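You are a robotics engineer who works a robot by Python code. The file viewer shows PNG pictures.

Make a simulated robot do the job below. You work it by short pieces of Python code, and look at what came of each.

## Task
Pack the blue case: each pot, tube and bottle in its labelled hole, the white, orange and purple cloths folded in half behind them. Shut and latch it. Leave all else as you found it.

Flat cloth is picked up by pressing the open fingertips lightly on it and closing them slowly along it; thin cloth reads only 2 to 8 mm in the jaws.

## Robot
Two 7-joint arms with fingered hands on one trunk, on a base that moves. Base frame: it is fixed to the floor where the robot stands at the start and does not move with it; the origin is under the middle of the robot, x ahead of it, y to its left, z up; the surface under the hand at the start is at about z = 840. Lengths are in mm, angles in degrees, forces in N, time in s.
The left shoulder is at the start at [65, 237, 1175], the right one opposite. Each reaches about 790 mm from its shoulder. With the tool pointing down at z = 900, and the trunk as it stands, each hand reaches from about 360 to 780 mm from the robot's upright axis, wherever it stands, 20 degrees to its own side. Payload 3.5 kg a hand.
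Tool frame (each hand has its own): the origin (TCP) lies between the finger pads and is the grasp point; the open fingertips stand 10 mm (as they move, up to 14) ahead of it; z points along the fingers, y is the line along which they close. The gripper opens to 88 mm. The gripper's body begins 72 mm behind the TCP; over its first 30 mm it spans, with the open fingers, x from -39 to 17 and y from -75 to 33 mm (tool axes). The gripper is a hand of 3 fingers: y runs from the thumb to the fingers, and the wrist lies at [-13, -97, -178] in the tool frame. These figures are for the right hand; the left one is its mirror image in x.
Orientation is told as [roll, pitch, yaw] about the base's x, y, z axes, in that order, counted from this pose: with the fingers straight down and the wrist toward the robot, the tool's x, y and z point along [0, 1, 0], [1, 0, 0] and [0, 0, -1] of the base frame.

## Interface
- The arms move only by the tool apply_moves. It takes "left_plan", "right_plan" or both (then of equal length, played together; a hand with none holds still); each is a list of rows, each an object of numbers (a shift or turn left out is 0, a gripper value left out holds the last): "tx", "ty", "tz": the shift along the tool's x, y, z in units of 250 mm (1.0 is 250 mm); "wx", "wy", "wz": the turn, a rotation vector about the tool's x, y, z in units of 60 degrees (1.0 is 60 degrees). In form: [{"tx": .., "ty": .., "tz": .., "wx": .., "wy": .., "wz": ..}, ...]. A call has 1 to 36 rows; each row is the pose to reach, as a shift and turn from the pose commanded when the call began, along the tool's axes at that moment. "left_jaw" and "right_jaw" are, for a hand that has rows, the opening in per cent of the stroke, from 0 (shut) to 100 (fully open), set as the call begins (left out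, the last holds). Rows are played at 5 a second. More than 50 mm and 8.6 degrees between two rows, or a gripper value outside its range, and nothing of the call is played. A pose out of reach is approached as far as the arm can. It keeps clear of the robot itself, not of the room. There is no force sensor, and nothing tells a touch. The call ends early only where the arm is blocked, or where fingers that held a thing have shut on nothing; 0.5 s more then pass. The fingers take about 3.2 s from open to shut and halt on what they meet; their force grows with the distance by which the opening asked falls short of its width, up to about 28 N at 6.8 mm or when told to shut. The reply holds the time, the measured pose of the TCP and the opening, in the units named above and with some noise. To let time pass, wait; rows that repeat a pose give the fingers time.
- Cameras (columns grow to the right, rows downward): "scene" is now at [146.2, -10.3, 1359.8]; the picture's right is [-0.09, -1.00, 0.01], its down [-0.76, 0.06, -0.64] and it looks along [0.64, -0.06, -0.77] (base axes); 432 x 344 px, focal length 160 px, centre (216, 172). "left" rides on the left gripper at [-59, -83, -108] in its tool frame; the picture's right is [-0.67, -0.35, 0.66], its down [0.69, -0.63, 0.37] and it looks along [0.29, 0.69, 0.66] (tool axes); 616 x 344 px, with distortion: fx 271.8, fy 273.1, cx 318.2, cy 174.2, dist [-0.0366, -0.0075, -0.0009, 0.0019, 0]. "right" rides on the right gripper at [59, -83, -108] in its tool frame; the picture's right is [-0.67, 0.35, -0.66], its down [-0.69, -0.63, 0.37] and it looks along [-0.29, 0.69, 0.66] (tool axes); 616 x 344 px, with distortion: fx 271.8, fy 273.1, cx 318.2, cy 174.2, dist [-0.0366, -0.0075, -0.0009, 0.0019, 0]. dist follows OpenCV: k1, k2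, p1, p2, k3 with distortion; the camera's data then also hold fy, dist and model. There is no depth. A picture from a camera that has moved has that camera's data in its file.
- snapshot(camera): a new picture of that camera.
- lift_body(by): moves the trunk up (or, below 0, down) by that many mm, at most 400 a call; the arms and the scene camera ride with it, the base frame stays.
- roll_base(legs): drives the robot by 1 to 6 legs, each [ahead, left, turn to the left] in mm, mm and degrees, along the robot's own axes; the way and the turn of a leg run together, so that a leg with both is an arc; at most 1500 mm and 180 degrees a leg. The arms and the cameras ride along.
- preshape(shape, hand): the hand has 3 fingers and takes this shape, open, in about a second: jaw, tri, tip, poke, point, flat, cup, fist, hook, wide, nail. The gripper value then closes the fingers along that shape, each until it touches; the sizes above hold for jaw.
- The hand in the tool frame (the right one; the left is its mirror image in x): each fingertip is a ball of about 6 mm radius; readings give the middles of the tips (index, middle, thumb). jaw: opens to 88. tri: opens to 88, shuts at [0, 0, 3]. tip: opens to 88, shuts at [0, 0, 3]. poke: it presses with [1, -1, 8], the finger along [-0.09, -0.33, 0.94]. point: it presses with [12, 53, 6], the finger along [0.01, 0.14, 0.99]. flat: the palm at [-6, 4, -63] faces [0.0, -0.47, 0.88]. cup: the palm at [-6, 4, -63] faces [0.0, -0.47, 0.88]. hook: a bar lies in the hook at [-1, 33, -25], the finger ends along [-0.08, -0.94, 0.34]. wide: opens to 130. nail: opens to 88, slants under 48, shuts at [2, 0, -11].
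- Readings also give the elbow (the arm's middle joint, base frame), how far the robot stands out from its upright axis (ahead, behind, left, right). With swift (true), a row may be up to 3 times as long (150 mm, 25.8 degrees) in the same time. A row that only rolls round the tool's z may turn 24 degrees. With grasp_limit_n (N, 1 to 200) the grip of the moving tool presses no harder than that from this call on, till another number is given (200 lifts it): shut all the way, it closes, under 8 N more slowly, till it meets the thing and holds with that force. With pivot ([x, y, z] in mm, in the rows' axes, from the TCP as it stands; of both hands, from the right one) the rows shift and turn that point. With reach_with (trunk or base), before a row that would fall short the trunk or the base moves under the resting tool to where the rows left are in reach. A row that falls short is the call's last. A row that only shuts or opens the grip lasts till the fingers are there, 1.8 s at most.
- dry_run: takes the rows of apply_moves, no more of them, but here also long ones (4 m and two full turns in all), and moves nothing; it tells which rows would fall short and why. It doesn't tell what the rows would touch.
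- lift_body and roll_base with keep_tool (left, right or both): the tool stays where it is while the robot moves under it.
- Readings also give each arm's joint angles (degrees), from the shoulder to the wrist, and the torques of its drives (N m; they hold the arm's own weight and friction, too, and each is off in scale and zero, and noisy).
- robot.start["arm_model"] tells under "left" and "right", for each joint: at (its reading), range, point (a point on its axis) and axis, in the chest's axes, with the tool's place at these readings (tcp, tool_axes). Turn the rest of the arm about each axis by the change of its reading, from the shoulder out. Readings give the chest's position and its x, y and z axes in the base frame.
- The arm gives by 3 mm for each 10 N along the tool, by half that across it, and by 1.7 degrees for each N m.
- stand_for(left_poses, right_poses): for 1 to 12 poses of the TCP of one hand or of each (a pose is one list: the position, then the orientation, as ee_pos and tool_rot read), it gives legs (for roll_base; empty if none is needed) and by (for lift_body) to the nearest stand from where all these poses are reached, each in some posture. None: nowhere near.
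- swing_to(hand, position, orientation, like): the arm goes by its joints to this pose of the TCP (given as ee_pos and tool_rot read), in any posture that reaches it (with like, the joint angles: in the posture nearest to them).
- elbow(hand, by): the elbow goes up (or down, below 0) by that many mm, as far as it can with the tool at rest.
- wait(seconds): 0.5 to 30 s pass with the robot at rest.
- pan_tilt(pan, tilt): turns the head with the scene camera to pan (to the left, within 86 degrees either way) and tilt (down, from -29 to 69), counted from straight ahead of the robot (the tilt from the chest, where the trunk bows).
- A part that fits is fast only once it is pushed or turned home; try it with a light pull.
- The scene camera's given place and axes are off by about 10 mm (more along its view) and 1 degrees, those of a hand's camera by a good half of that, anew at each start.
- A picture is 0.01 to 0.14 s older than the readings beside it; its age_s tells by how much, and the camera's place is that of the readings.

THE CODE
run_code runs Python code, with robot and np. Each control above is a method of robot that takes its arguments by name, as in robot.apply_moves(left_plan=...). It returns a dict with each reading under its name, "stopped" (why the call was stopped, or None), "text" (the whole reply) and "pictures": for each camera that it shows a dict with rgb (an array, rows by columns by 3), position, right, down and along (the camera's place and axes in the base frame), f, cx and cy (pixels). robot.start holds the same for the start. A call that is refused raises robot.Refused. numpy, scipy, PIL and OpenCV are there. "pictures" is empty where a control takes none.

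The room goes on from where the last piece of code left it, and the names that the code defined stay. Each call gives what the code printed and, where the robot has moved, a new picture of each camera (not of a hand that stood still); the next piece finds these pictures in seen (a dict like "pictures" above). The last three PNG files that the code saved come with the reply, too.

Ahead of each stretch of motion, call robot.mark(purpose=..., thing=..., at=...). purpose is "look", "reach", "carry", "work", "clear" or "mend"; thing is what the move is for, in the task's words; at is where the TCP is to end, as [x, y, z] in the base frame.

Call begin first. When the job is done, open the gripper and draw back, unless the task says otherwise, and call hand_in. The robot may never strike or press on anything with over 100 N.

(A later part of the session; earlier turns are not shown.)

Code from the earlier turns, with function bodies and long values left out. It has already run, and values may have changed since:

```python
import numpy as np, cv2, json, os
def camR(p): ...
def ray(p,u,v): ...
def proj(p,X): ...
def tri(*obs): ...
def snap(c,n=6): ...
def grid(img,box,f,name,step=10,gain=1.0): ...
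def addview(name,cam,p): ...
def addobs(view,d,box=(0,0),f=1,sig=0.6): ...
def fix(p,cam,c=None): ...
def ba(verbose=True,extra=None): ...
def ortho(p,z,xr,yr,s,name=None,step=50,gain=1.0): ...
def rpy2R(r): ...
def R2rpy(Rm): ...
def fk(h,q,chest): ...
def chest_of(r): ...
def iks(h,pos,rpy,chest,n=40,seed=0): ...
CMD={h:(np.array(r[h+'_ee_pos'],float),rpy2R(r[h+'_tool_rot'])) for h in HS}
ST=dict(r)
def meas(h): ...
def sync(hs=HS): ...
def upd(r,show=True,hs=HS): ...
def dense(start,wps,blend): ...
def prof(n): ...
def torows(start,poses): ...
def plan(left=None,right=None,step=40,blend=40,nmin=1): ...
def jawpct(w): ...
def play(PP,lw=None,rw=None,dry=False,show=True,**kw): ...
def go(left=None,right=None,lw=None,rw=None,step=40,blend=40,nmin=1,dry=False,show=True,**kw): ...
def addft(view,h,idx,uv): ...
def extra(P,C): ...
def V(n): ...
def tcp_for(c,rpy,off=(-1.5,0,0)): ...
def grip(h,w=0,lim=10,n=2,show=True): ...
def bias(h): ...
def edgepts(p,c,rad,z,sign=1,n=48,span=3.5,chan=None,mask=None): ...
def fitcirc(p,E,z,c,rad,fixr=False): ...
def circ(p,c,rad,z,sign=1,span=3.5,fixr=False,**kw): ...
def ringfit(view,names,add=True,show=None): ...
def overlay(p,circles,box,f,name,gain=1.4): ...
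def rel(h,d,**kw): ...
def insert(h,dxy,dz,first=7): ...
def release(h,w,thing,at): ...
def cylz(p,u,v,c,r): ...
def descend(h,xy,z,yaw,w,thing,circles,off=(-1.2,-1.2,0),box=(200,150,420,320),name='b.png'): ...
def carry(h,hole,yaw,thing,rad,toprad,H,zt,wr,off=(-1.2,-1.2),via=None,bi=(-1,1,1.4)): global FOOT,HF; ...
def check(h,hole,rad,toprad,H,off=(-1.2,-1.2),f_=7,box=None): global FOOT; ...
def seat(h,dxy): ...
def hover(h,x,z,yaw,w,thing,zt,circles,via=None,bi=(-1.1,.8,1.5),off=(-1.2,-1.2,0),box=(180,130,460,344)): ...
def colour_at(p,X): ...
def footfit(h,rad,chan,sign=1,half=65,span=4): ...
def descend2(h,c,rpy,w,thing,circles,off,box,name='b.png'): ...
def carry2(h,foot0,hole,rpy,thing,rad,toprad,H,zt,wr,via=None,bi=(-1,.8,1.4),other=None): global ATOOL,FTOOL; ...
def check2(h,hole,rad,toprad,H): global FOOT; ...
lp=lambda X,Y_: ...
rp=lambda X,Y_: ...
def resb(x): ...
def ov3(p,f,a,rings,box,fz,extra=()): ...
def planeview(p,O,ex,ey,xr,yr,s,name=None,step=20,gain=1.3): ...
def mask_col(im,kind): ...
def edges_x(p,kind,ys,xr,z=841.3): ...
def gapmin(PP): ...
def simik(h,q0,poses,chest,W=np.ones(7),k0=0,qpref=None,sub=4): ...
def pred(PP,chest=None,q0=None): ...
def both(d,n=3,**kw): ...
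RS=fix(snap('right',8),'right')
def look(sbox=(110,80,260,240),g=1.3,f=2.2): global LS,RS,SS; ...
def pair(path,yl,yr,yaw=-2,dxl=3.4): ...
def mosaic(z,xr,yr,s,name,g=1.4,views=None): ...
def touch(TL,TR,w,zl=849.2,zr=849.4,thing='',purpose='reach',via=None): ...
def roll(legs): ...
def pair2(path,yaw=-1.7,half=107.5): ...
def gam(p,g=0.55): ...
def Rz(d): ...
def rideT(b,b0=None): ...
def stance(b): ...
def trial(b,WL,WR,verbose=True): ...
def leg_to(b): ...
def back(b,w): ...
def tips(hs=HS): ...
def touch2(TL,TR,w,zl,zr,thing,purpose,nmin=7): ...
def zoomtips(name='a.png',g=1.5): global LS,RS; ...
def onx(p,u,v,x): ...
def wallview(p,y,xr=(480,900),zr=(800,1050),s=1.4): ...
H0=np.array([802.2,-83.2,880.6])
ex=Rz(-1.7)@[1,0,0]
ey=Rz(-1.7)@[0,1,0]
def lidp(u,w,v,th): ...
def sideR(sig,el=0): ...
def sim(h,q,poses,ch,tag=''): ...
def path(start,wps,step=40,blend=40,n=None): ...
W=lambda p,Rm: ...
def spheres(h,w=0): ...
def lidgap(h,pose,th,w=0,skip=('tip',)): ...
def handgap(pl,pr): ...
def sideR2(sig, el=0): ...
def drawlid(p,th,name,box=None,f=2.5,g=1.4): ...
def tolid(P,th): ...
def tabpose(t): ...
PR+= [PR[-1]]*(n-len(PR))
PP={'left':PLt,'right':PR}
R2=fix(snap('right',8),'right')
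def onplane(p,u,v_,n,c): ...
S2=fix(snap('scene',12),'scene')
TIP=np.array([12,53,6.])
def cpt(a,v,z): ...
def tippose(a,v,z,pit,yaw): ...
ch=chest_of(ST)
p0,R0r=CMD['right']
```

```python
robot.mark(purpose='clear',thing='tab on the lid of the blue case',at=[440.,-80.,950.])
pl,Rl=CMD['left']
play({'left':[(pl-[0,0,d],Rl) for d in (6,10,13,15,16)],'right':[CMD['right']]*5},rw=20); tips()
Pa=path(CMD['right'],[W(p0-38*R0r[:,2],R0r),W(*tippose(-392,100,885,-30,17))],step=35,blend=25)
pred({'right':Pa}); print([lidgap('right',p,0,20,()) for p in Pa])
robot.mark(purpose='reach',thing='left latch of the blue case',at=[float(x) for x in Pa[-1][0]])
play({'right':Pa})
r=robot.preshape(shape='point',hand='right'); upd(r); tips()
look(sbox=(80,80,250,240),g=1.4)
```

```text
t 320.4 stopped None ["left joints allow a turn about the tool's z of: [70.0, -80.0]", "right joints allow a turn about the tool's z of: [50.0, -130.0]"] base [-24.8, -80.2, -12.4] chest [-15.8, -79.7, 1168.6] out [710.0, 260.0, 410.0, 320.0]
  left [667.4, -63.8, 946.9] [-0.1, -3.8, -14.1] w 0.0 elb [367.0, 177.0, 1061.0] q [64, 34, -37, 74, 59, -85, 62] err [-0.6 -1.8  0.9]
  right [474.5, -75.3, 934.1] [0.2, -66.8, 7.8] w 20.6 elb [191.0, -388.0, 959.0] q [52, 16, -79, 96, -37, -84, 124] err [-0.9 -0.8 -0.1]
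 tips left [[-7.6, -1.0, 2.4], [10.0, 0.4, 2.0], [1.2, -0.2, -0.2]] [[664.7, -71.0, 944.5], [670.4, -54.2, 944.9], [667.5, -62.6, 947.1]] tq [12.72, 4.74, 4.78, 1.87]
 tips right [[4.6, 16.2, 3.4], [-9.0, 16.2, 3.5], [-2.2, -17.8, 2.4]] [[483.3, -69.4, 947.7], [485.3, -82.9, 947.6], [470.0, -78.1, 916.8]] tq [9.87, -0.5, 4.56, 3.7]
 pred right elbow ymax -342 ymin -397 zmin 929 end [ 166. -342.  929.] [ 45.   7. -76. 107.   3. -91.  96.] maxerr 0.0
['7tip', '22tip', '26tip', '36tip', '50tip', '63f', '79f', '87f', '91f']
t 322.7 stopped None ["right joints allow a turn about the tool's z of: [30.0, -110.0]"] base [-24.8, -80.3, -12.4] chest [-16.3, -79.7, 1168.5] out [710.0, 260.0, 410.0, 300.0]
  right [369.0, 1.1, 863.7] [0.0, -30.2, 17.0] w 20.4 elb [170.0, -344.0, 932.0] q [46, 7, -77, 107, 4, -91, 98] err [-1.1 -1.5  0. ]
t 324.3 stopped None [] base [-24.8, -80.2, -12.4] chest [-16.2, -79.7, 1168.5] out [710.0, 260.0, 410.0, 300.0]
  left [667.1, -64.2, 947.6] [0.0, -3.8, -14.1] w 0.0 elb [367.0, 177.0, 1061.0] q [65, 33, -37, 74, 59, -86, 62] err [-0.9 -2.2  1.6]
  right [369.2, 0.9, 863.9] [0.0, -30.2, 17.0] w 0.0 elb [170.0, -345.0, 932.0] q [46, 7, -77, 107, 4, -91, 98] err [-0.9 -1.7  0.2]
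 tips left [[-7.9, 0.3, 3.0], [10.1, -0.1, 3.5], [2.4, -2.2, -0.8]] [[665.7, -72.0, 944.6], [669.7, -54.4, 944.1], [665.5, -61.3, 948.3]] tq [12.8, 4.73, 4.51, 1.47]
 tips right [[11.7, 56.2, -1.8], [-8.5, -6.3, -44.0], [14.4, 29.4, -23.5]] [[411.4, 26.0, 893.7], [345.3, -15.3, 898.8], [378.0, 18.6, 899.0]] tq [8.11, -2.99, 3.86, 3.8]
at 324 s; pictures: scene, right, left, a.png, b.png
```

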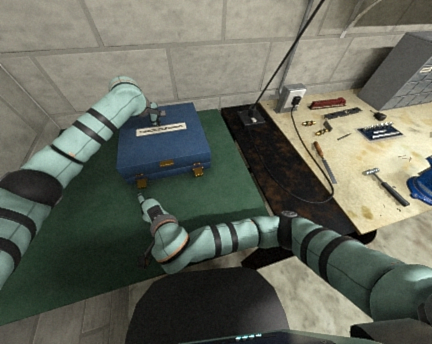

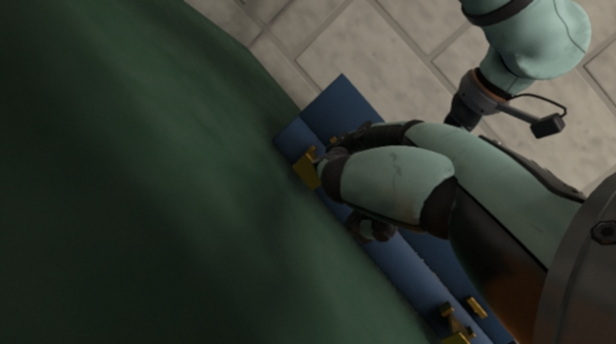

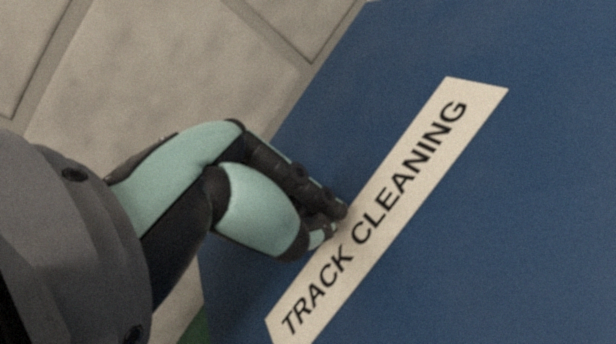

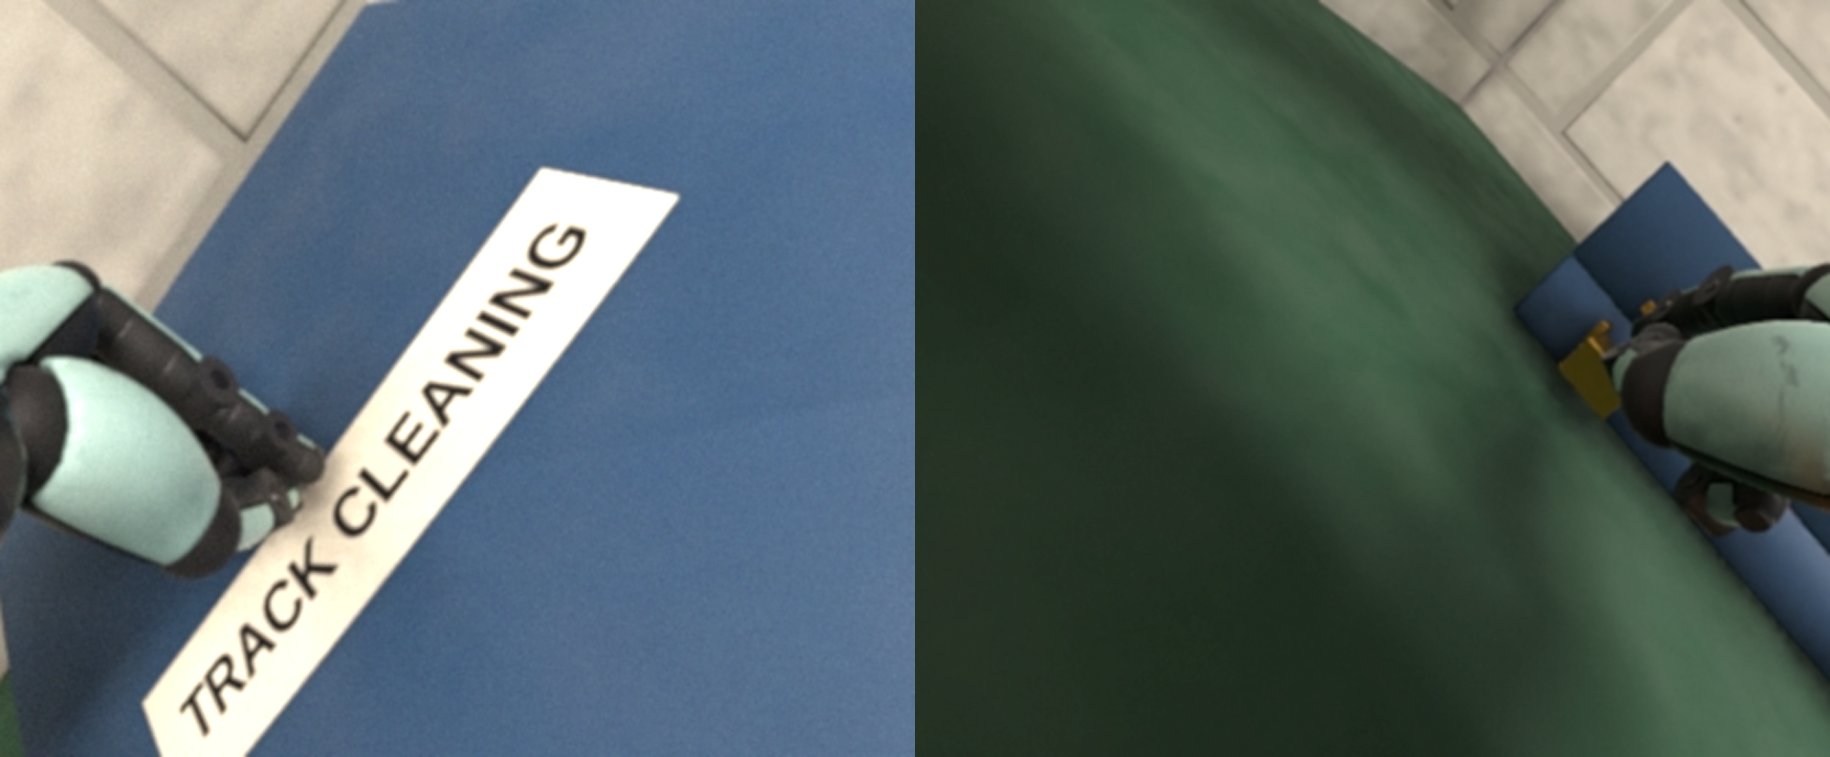

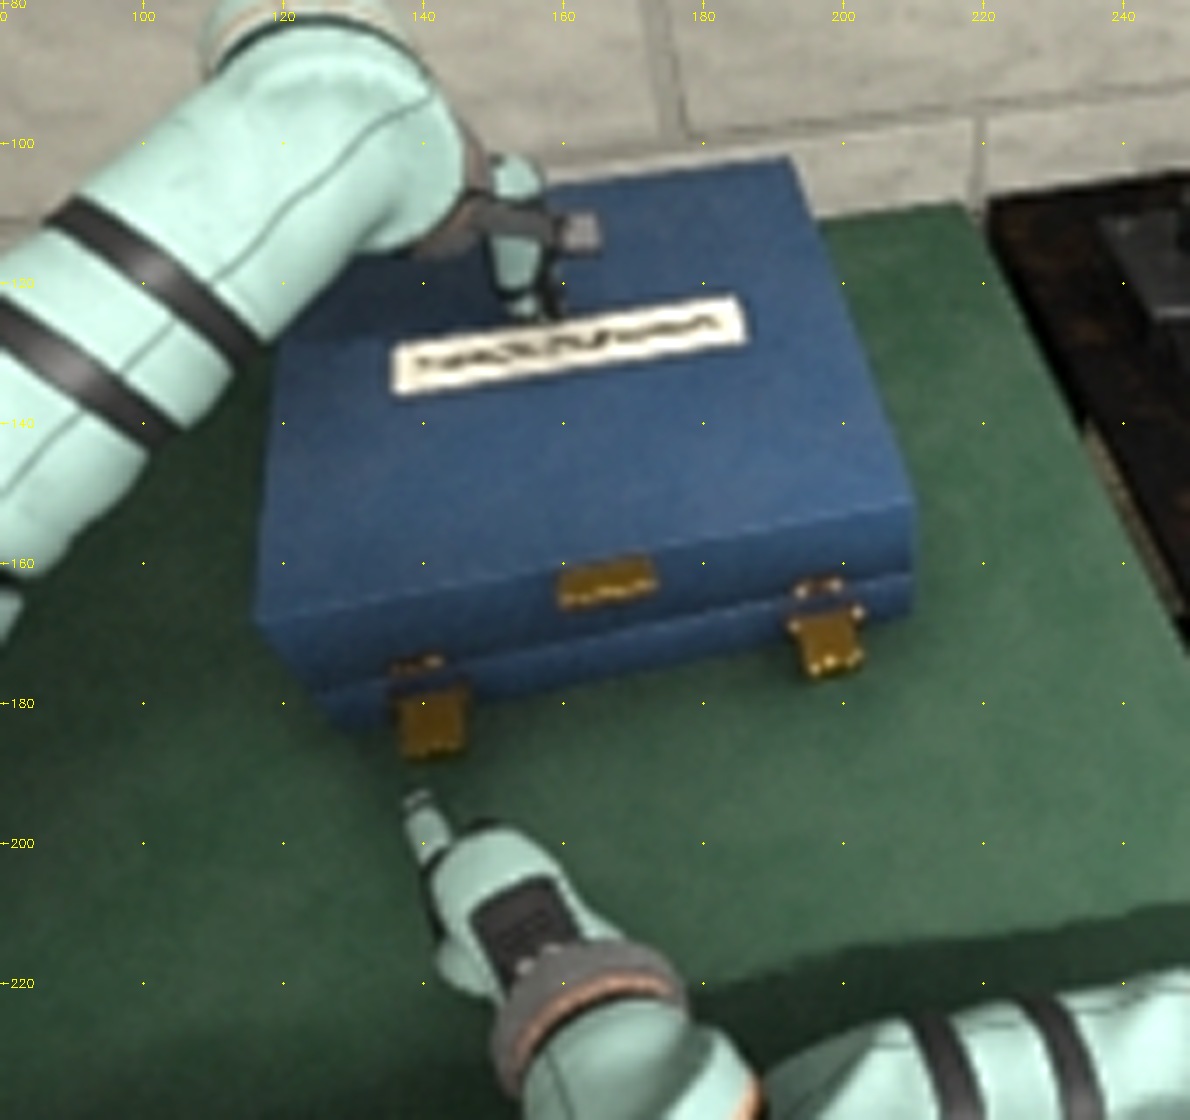

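```python
print(CMD)
look((80,80,250,240),1.0)
```

```text
{'left': (array([668., -62., 946.]), array([[ 0.2,  1. ,  0.1],
       [ 1. , -0.2, -0. ],
       [-0. ,  0.1, -1. ]])), 'right': (array([370.1,   2.6, 863.7]), array([[-0.3,  0.8,  0.5],
       [ 1. ,  0.3,  0.1],
       [-0. ,  0.5, -0.9]]))}
at 324 s; pictures: a.png, b.png
```

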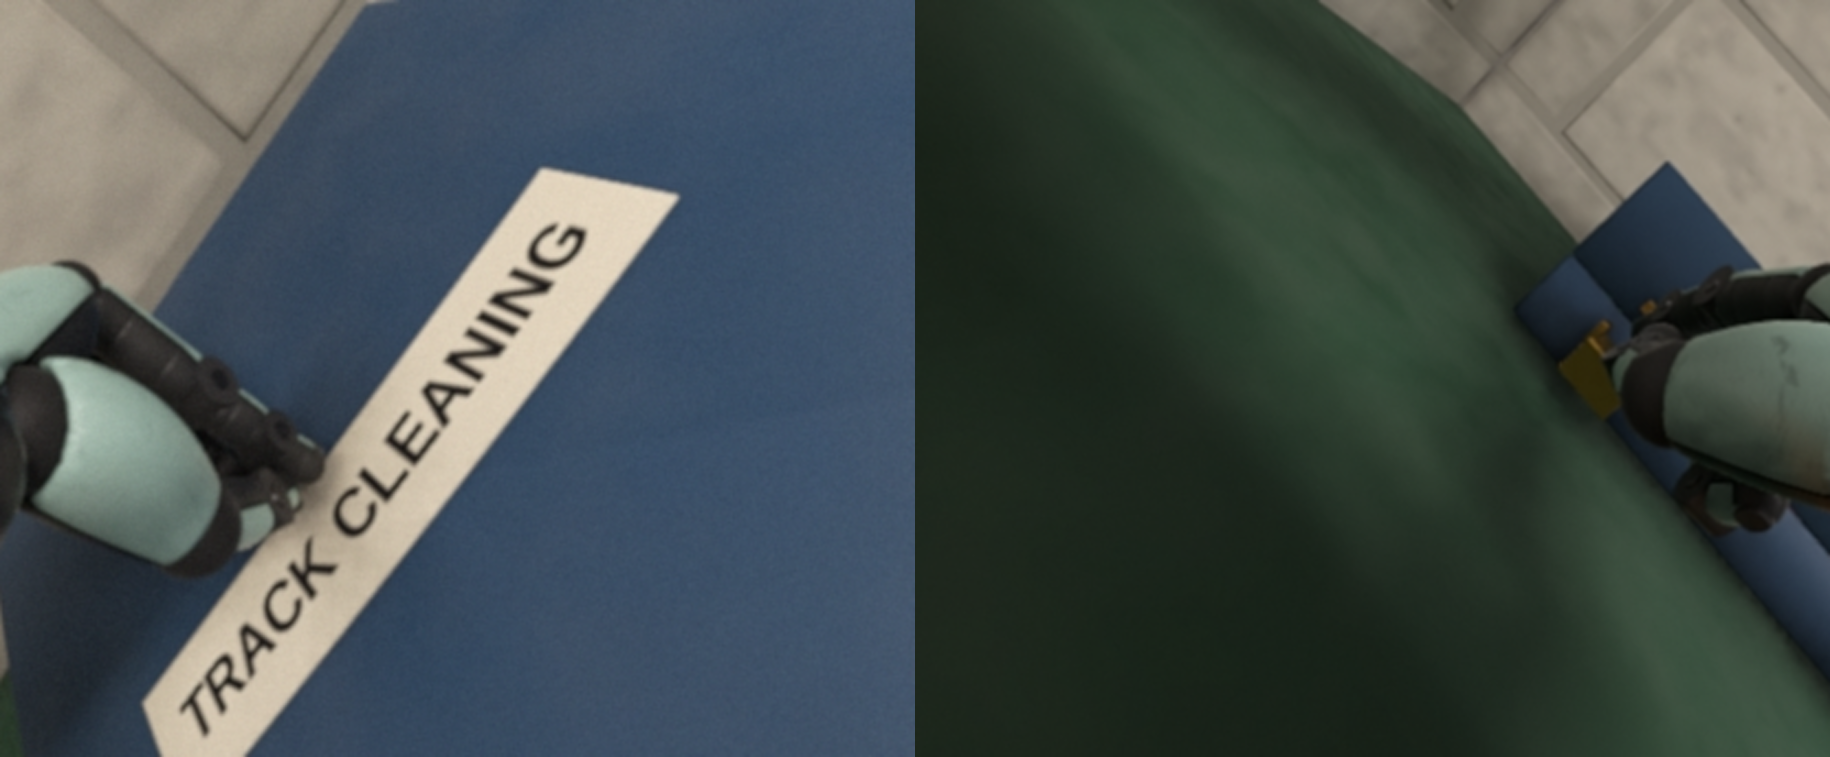

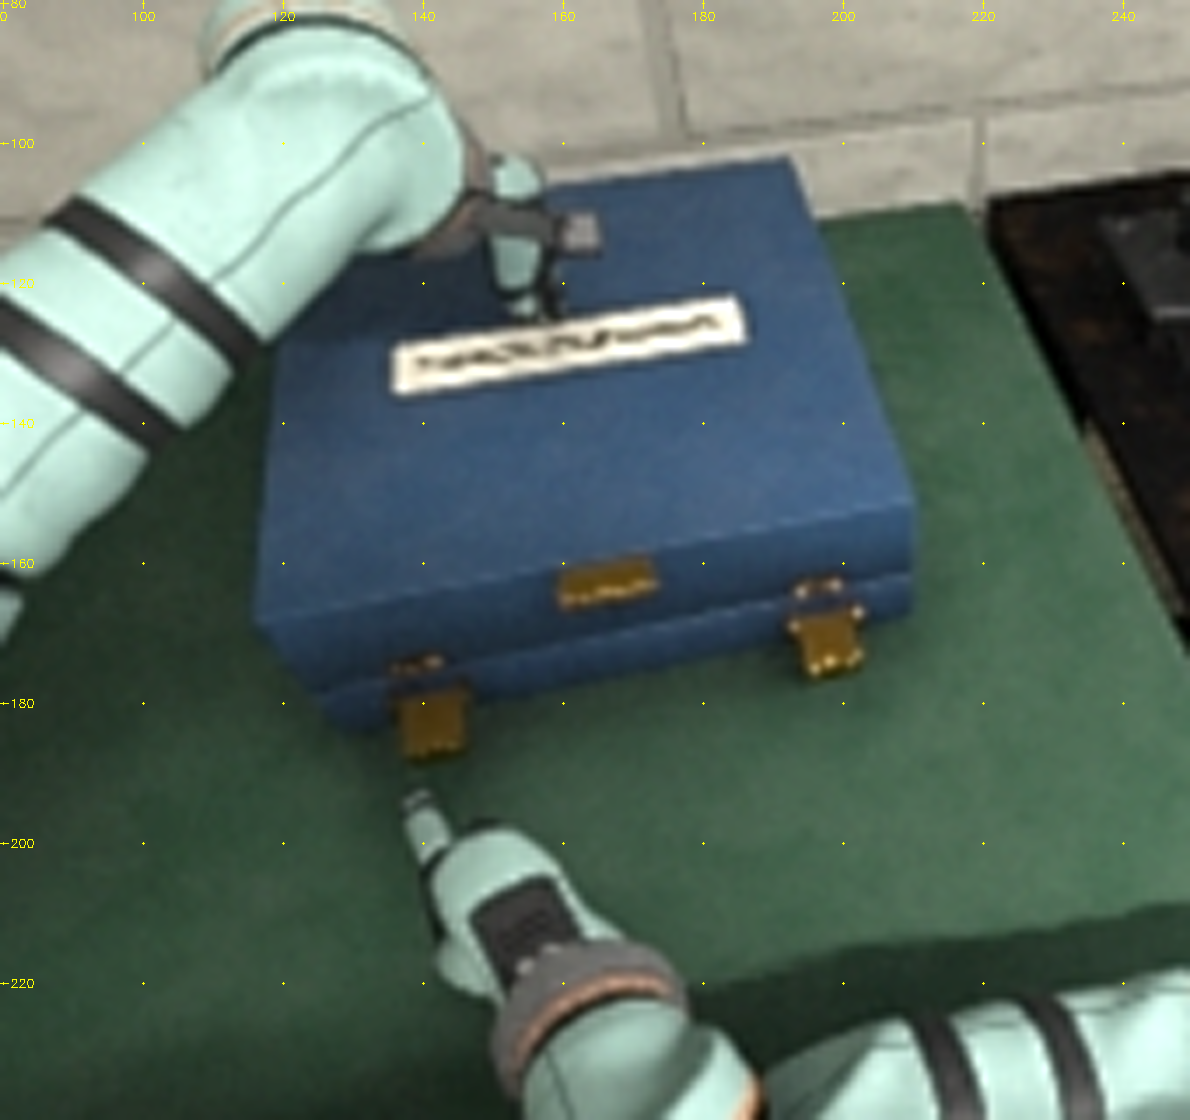

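```python
grid(RS['rgb'],(280,80,616,344),4,'a.png',20,2.0)
tips(('right',))
```

```text
 tips right [[11.7, 56.2, -1.8], [-8.5, -6.3, -44.0], [14.4, 29.4, -23.5]] [[411.4, 26.0, 893.7], [345.3, -15.3, 898.8], [378.0, 18.6, 899.0]] tq [8.11, -2.99, 3.86, 3.8]
at 324 s; pictures: a.png
```

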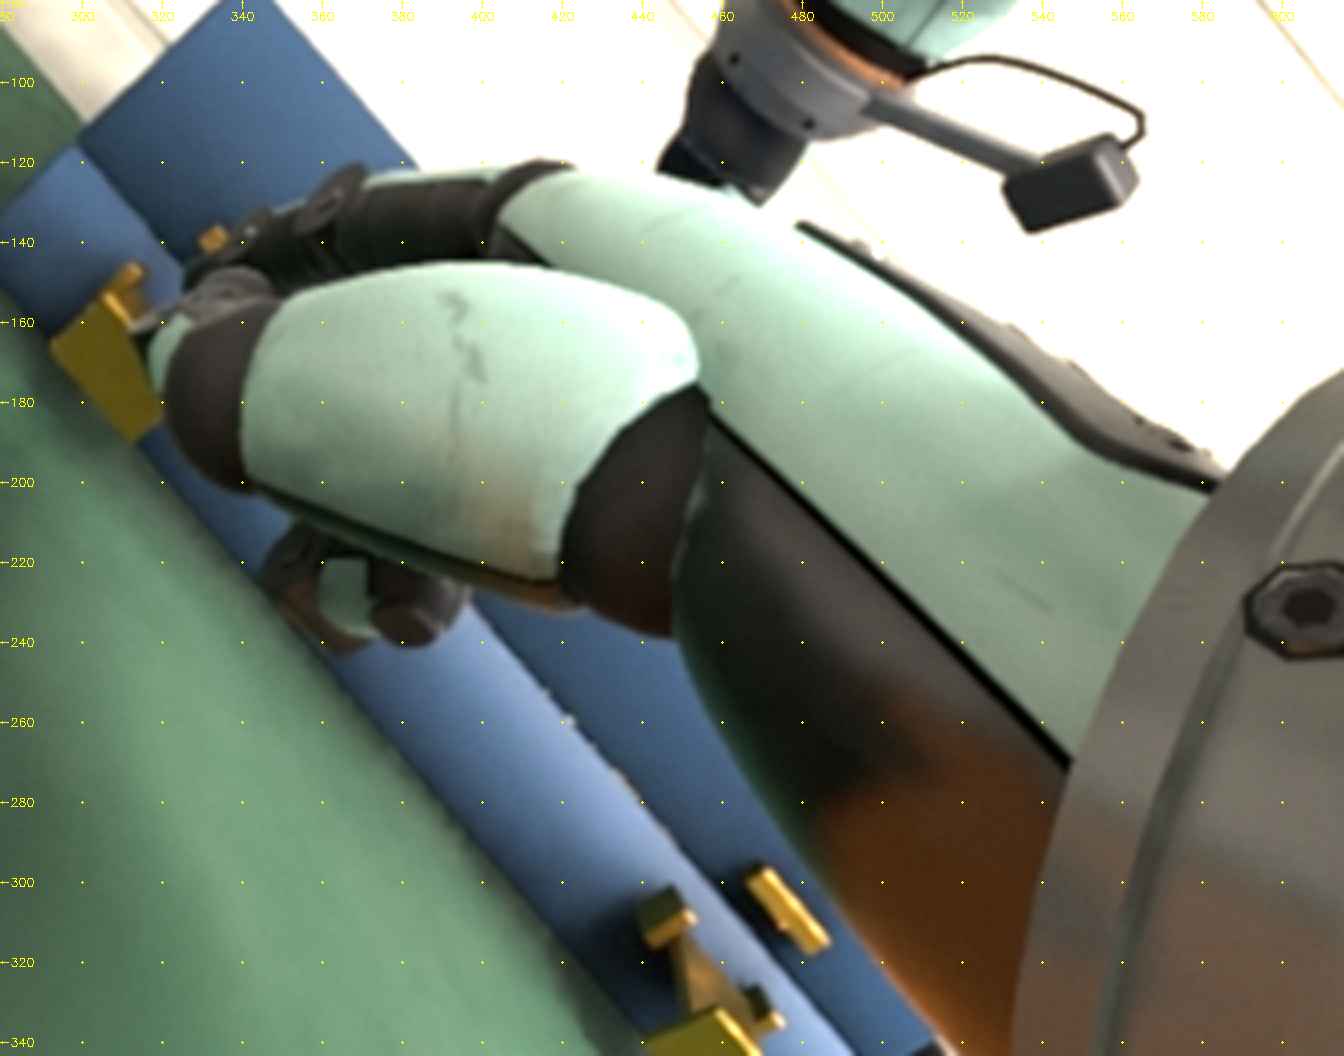

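```python
TIP=np.array([11.7,56.2,-1.8])
p0,R0=meas('right')
def tool_on_x(u,v,x):
    d=ray(RS,u,v); d=d[1] if isinstance(d,tuple) else d
    o=R0.T@(np.array(RS['position'])-p0); d=R0.T@d
    return o+d*(x-o[0])/d[0]
pts=[((317,168),12),((322,185),10),((330,197),8),((340,202),8),((380,218),5),((420,232),2),((447,239),0),((344,226),-9),((362,243),-9),((380,241),-9),((475,285),-5),((510,338),-8)]
for (u,v),x in pts:
    for dx in (0,-5):
        q=tool_on_x(u,v,x+dx); 
        print((u,v),q.round(0),[round((q[1]-56.2)*np.sin(np.radians(a))-(q[2]+1.8)*np.cos(np.radians(a)),1) for a in (15,20,24,30)],end=' | ')
    print()
```

```text
(317, 168) [12. 44.  8.] [np.float64(-12.1), np.float64(-12.9), np.float64(-13.4), np.float64(-14.1)] | (317, 168) [ 7. 58. 20.] [np.float64(-20.6), np.float64(-20.0), np.float64(-19.3), np.float64(-18.1)] | 
(322, 185) [10. 22. -7.] [np.float64(-4.0), np.float64(-7.1), np.float64(-9.4), np.float64(-12.9)] | (322, 185) [ 5. 32.  4.] [np.float64(-11.4), np.float64(-13.2), np.float64(-14.7), np.float64(-16.7)] | 
(330, 197) [  8.   9. -18.] [np.float64(3.0), np.float64(-1.3), np.float64(-4.9), np.float64(-10.1)] | (330, 197) [ 3. 17. -9.] [np.float64(-3.3), np.float64(-6.7), np.float64(-9.4), np.float64(-13.4)] | 
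(340, 202) [  8.   0. -28.] [np.float64(11.2), np.float64(5.9), np.float64(1.6), np.float64(-4.9)] | (340, 202) [  3.   8. -21.] [np.float64(5.7), np.float64(1.2), np.float64(-2.4), np.float64(-7.8)] | 
(380, 218) [  5. -16. -53.] [np.float64(31.1), np.float64(23.7), np.float64(17.7), np.float64(8.5)] | (380, 218) [  0. -10. -48.] [np.float64(27.6), np.float64(20.9), np.float64(15.4), np.float64(7.0)] | 
(420, 232) [  2. -25. -69.] [np.float64(43.7), np.float64(35.2), np.float64(28.2), np.float64(17.4)] | (420, 232) [ -3. -20. -65.] [np.float64(41.6), np.float64(33.5), np.float64(26.9), np.float64(16.8)] | 
(447, 239) [  0. -29. -77.] [np.float64(50.4), np.float64(41.4), np.float64(33.9), np.float64(22.5)] | (447, 239) [ -5. -24. -74.] [np.float64(48.9), np.float64(40.3), np.float64(33.2), np.float64(22.3)] | 
(344, 226) [ -9.   4. -14.] [np.float64(-1.6), np.float64(-6.2), np.float64(-9.9), np.float64(-15.4)] | (344, 226) [-14.  10.  -7.] [np.float64(-6.7), np.float64(-10.6), np.float64(-13.7), np.float64(-18.3)] | 
(362, 243) [ -9. -12. -32.] [np.float64(11.2), np.float64(4.8), np.float64(-0.3), np.float64(-8.1)] | (362, 243) [-14.  -6. -26.] [np.float64(7.0), np.float64(1.2), np.float64(-3.5), np.float64(-10.5)] | 
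(380, 241) [ -9. -13. -42.] [np.float64(20.9), np.float64(14.1), np.float64(8.6), np.float64(0.2)] | (380, 241) [-14.  -8. -37.] [np.float64(17.5), np.float64(11.2), np.float64(6.1), np.float64(-1.6)] | 
(475, 285) [ -5. -41. -82.] [np.float64(52.1), np.float64(41.9), np.float64(33.5), np.float64(20.7)] | (475, 285) [-10. -38. -79.] [np.float64(50.7), np.float64(40.9), np.float64(32.8), np.float64(20.4)] | 
(510, 338) [ -8. -53. -87.] [np.float64(54.5), np.float64(43.2), np.float64(33.9), np.float64(19.7)] | (510, 338) [-13. -50. -86.] [np.float64(53.4), np.float64(42.4), np.float64(33.3), np.float64(19.4)] |
at 324 s; pictures: none, as the robot has not moved
```

```python
def tp2(a,v,z,rol,pit,yaw):
    Rm=rpy2R([rol,pit,yaw]); return (cpt(a,v,z)-Rm@TIP,Rm)
def ball():
    p,Rm=meas('right'); b=p+Rm@np.array(ST['right_fingertips'][0]); q=b-H0
    return np.round([q@ex,q@ey,b[2]],1)
low=np.array([[-9,6,-10],[-9,-8,-26],[19,23,-10],[14,10,-16],[59,-83,-90],[-13,-90,-105],[0,-44,-60]])
def lowz(ps): return np.array([[ (p+Rm@q)[2] for q in low] for p,Rm in ps]).min(0).round(1)
wps=[W(*tp2(-372,101,853,-10,-18,17)),W(*tp2(-356,101,848,-10,-17,17))]
PR=path(CMD['right'],wps,step=14,blend=12)
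n=len(PR); print(n,lowz(PR))
PL=[(CMD['left'][0]+np.array([0,0,-3.0*(i+1)/n]),CMD['left'][1]) for i in range(n)]
pred({'right':PR}); play({'right':PR,'left':PL},dry=True)
print(ball())
```

```text
9 [844.5 855.5 844.8 847.5 882.5 906.5 875.5]
 pred right elbow ymax -299 ymin -340 zmin 932 end [ 183. -299.  943.] [ 49.  -1. -71.  92.  17. -98.  89.] maxerr 0.0
['every row is in reach']
[-393.9   97.6  893.7]
at 324 s; pictures: scene
```

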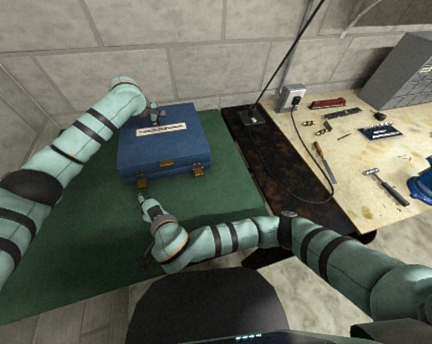

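```python
robot.mark(purpose='reach',thing='left latch of the blue case',at=[float(x) for x in PR[-1][0]])
play({'right':PR,'left':PL})
print(ball()); tips()
look((110,140,230,220),1.0)
grid(RS['rgb'],(240,90,420,240),7,'a.png',20,2.0)
grid(SS['rgb'],(115,150,215,215),11,'b.png',10,1.3)
```

```text
t 326.5 stopped None ["left joints allow a turn about the tool's z of: [70.0, -80.0]", "right joints allow a turn about the tool's z of: [20.0, -150.0]"] base [-24.8, -80.3, -12.4] chest [-17.0, -79.6, 1168.9] out [710.0, 260.0, 410.0, 310.0]
  right [400.5, -0.2, 832.0] [-9.8, -17.1, 17.0] w 80.6 elb [183.0, -302.0, 944.0] q [49, -1, -71, 92, 17, -98, 89] err [-0.8 -1.5  0.2]
  left [667.3, -64.2, 947.1] [0.0, -3.9, -14.1] w 0.0 elb [367.0, 177.0, 1061.0] q [64, 33, -37, 74, 59, -85, 62] err [-0.7 -2.2  4.1]
[-359.5   97.3  845.9]
 tips left [[-6.9, -0.5, 2.5], [9.5, 0.0, 1.9], [2.4, -2.2, -0.8]] [[665.3, -70.8, 944.6], [669.7, -55.0, 945.2], [665.7, -61.3, 947.7]] tq [9.5, 4.48, 3.34, 0.63]
 tips right [[10.7, 52.4, -0.2], [-7.9, -5.3, -48.1], [14.2, 26.2, -22.0]] [[445.8, 24.7, 845.9], [381.8, -5.5, 877.0], [413.8, 22.4, 858.1]] tq [8.85, -3.06, 3.78, 4.11]
at 327 s; pictures: scene, right, a.png, b.png
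```

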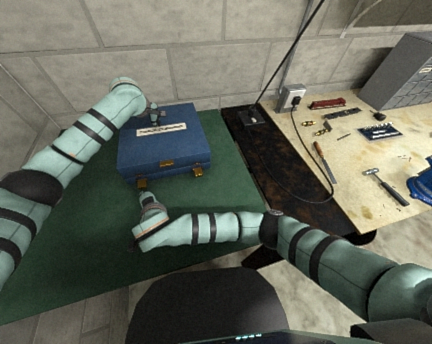

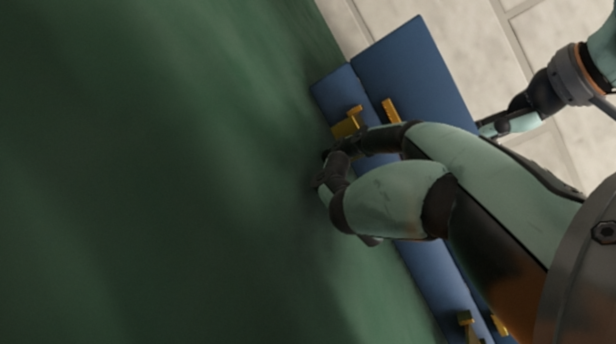

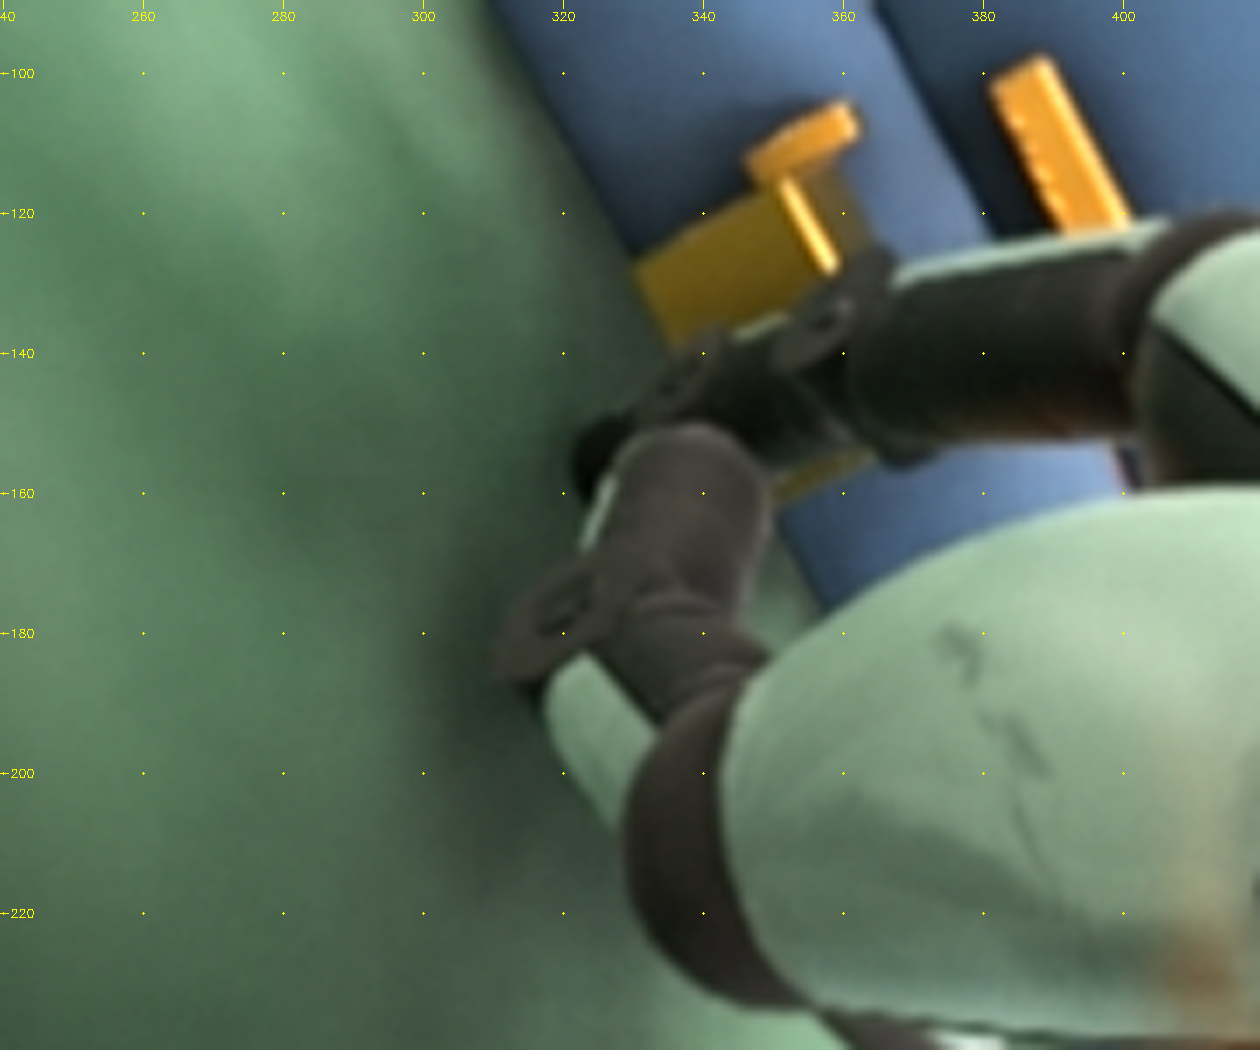

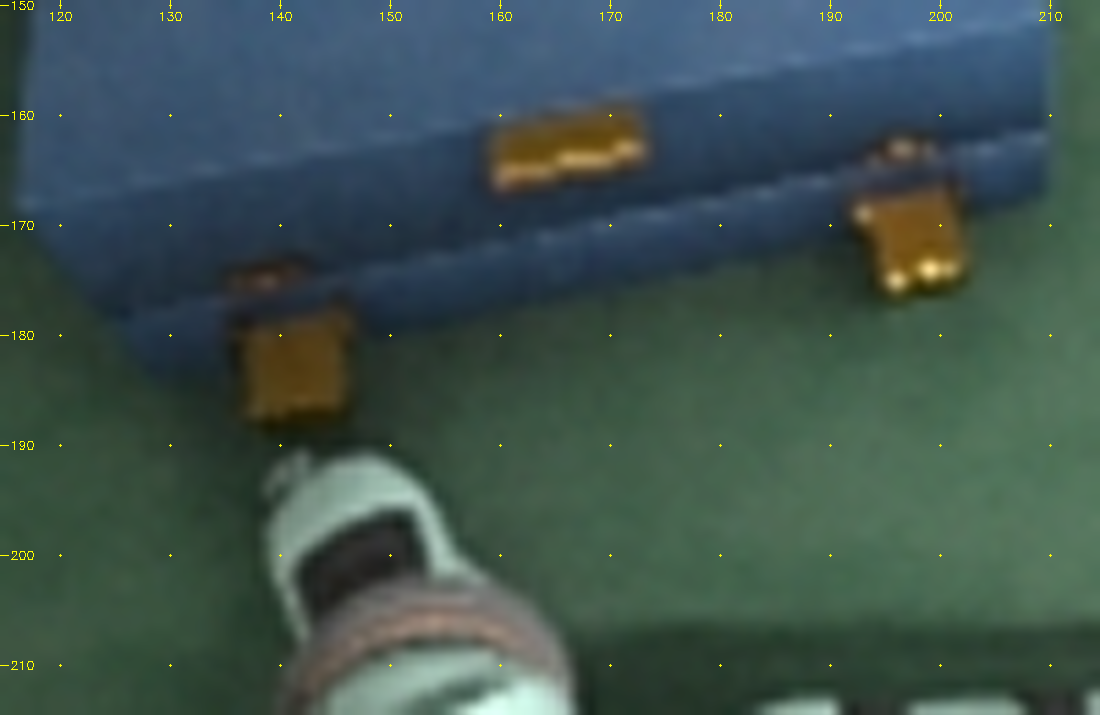

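```python
TIP=np.array([11.0,52.4,-0.2])
for nm,(u,v),vv in [('lipL',(329.5,128),114.5),('lipR',(349.5,161.5),85.5),('hooktopL',(358,114),114.5),('catchL',(381,101),113),('catchL2',(388,97),113)]:
    print(nm,onplane(RS,u,v,ey,vv),onplane(RS,u,v,ey,vv-2))
print('ball',onplane(RS,327,155,ey,97.3))
# triangulate with the earlier view
```

```text
lipL [-345.4  114.5  851.5] [-427.3  112.5  873.8]
lipR [-332.4   85.5  849.1] [-316.1   83.5  844.7]
hooktopL [-256.7  114.5  859.8] [-377.5  112.5  878.4]
catchL [-339.1  113.   890. ] [-465.3  111.   898. ]
catchL2 [-338.4  113.   895.1] [-465.1  111.   899.8]
ball [-322.    97.3  832.4]
at 327 s; pictures: none, as the robot has not moved
```

```python
def arcposes(v,yaw,start_a=-356):
    K=[(-352.0,847.3,-10,-17),(-350.3,849.0,-10,-17.5),(-350.0,855,-9,-19),(-350.0,862,-8,-23),(-349.8,869,-6,-27),(-348.7,876,-4,-32),(-346.6,883,-2,-37),(-343.5,889,-1,-42),(-340.5,892.5,0,-44.5),(-338.0,894,0,-45)]
    return [tp2(a,v,z,r,p,yaw) for a,z,r,p in K]
PR=arcposes(102,17)
print(lowz(PR)); pred({'right':PR}); play({'right':PR},dry=True)
print([ (np.linalg.norm(b[0]-a[0]).round(1)) for a,b in zip([CMD['right']]+PR[:-1],PR)])
```

```text
[846.3 857.3 846.6 849.3 861.6 867.4 867.6]
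 pred right elbow ymax -296 ymin -341 zmin 947 end [ 190. -340.  950.] [ 51.   7. -82.  91. -18. -76. 111.] maxerr 0.0
['every row is in reach']
[np.float64(7.6), np.float64(2.2), np.float64(4.6), np.float64(3.6), np.float64(3.8), np.float64(4.3), np.float64(5.6), np.float64(6.5), np.float64(4.9), np.float64(3.0)]
at 327 s; pictures: scene
```

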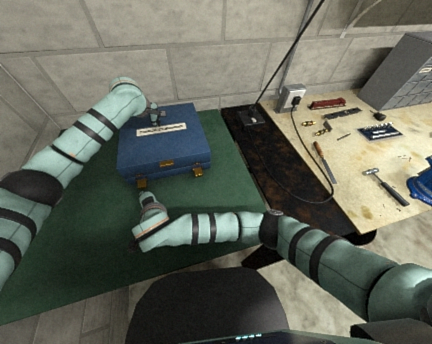

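```python
robot.mark(purpose='work',thing='left latch of the blue case',at=[float(x) for x in PR[-1][0]])
play({'right':PR})
print(ball()); tips()
def lk(rb=(240,60,440,240),sb=(115,150,215,215)):
    look((110,140,230,220),1.0)
    grid(RS['rgb'],rb,6,'a.png',20,2.0)
    grid(SS['rgb'],sb,11,'b.png',10,1.3)
lk()
```

```text
t 328.9 stopped None ["right joints allow a turn about the tool's z of: [40.0, -130.0]"] base [-24.7, -80.2, -12.4] chest [-16.9, -79.8, 1168.7] out [710.0, 260.0, 410.0, 300.0]
  right [434.5, 5.8, 857.5] [0.3, -45.1, 16.8] w 0.0 elb [200.0, -343.0, 958.0] q [54, 7, -84, 92, -16, -78, 114] err [-0.8 -1.7  0.7]
[-338.2  101.3  897. ]
 tips left [[-7.5, -1.7, 1.9], [9.5, 0.0, 1.9], [2.7, -4.9, -1.4]] [[663.9, -71.3, 944.8], [669.6, -55.2, 944.9], [663.0, -60.6, 947.9]] tq [9.43, 3.93, 2.88, 1.11]
 tips right [[11.9, 54.6, -1.1], [-7.9, -5.3, -48.1], [14.2, 26.2, -22.0]] [[467.2, 28.1, 897.0], [400.7, -12.9, 887.7], [433.2, 20.1, 891.6]] tq [9.15, -2.31, 4.69, 3.13]
at 329 s; pictures: scene, right, a.png, b.png
```

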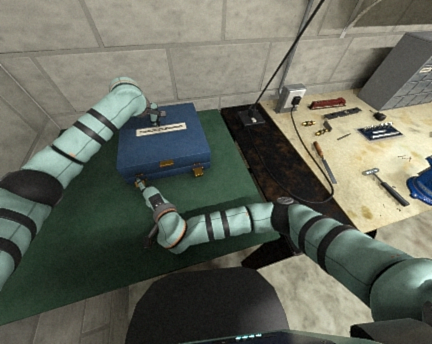

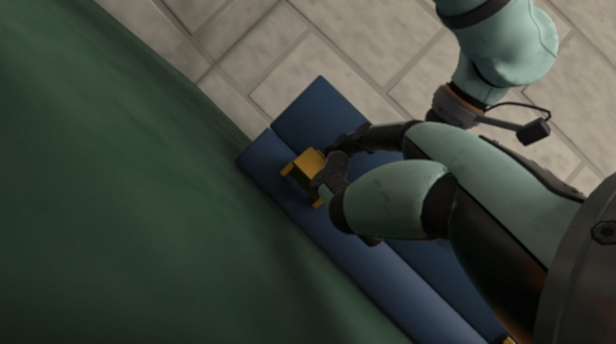

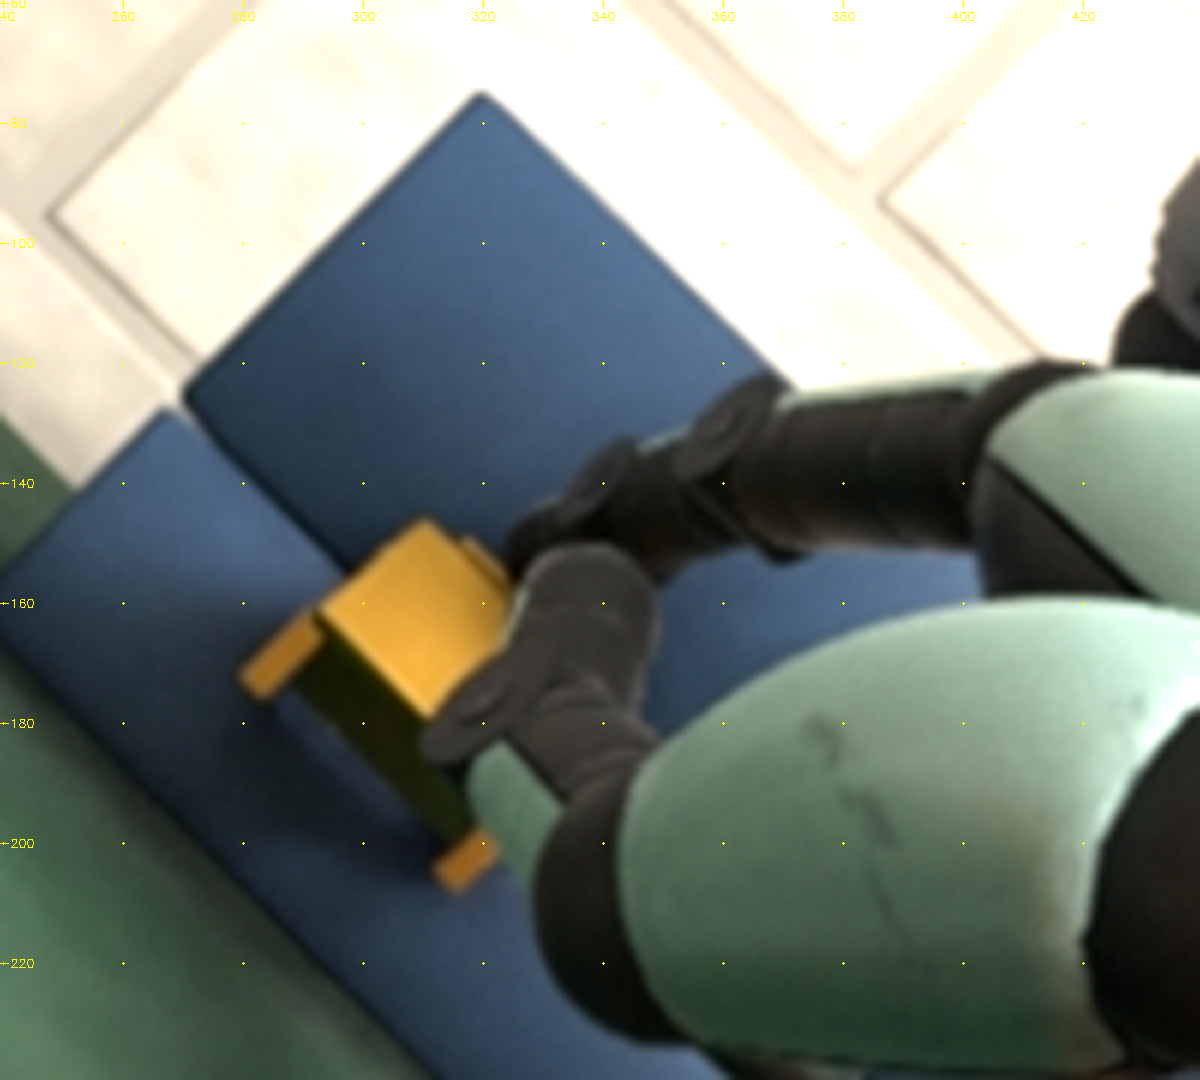

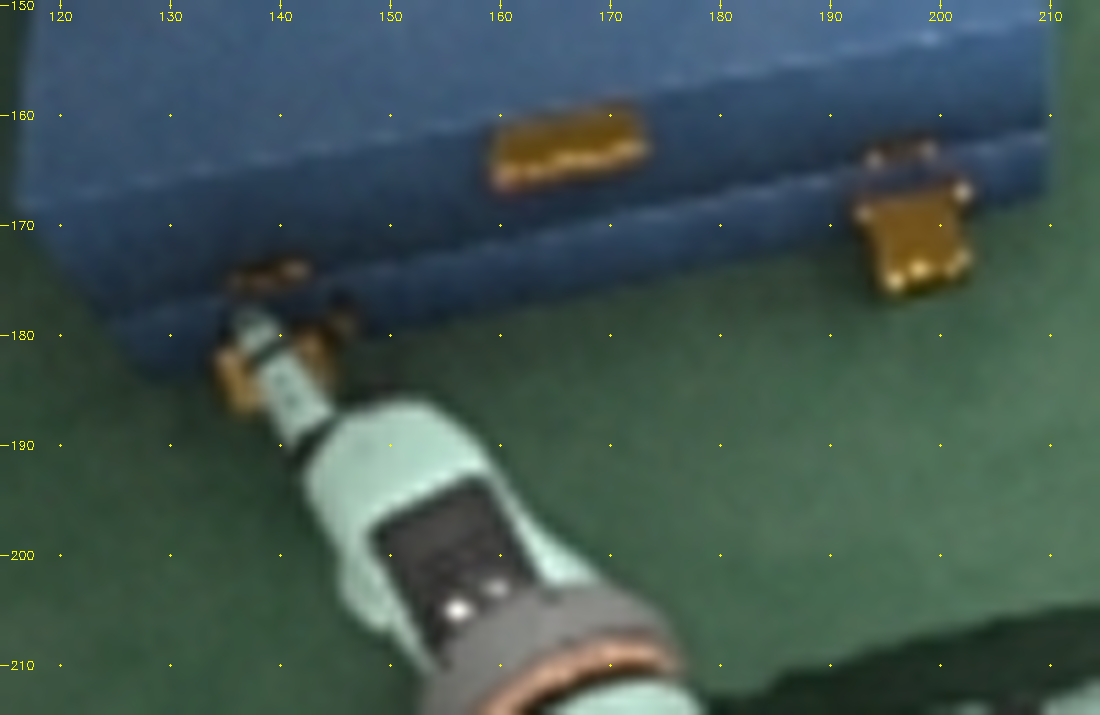

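```python
def projp(p,P):
    R=camR(p); q=R.T@(np.array(P)-np.array(p['position']))
    if 'dist' in p and p['dist'] is not None:
        uv,_=cv2.projectPoints(q.reshape(1,3),np.zeros(3),np.zeros(3),np.array([[p['f'],0,p['cx']],[0,p.get('fy',p['f']),p['cy']],[0,0,1.]]),np.array(p['dist'],float)); return uv.ravel()
    return np.array([p['cx']+p['f']*q[0]/q[2],p['cy']+p['f']*q[1]/q[2]])
def lat(u,w,v,th,ha=-321,hz=868):
    t=np.radians(th); return cpt(ha-u*np.sin(t)-w*np.cos(t),v,hz+u*np.cos(t)-w*np.sin(t))
RS2=RS
for th in (40,50,55,60,65,70):
    print(th,projp(RS,lat(27.9,11.3,114.5,th)).round(1),projp(RS,lat(28.5,-8.1,114.5,th)).round(1),projp(RS,lat(0,0,114.5,th)).round(1),projp(RS,lat(0,0,85.5,th)).round(1))
q=np.array(RS['position'])-H0; print(q@ex,q@ey,RS['position'][2])
print(onplane(RS,292.5,161,ey,114.5),onplane(RS,310,146,ey,114.5))
grid(RS['rgb'],(270,130,350,215),14,'a.png',10,2.6)
```

```text
40 [300.5 154. ] [315.2 143.1] [289.7 172. ] [317.9 200. ]
50 [294.8 159.1] [312.5 144.7] [289.7 172. ] [317.9 200. ]
55 [291.9 161.8] [310.7 145.9] [289.7 172. ] [317.9 200. ]
60 [288.9 164.7] [308.8 147.3] [289.7 172. ] [317.9 200. ]
65 [285.9 167.7] [306.6 149. ] [289.7 172. ] [317.9 200. ]
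70 [282.9 170.7] [304.3 150.8] [289.7 172. ] [317.9 200. ]
-519.6051113064831 90.5318165891078 876.8108433166366
[-350.8  114.5  875.4] [-341.7  114.5  890.4]
at 329 s; pictures: a.png
```

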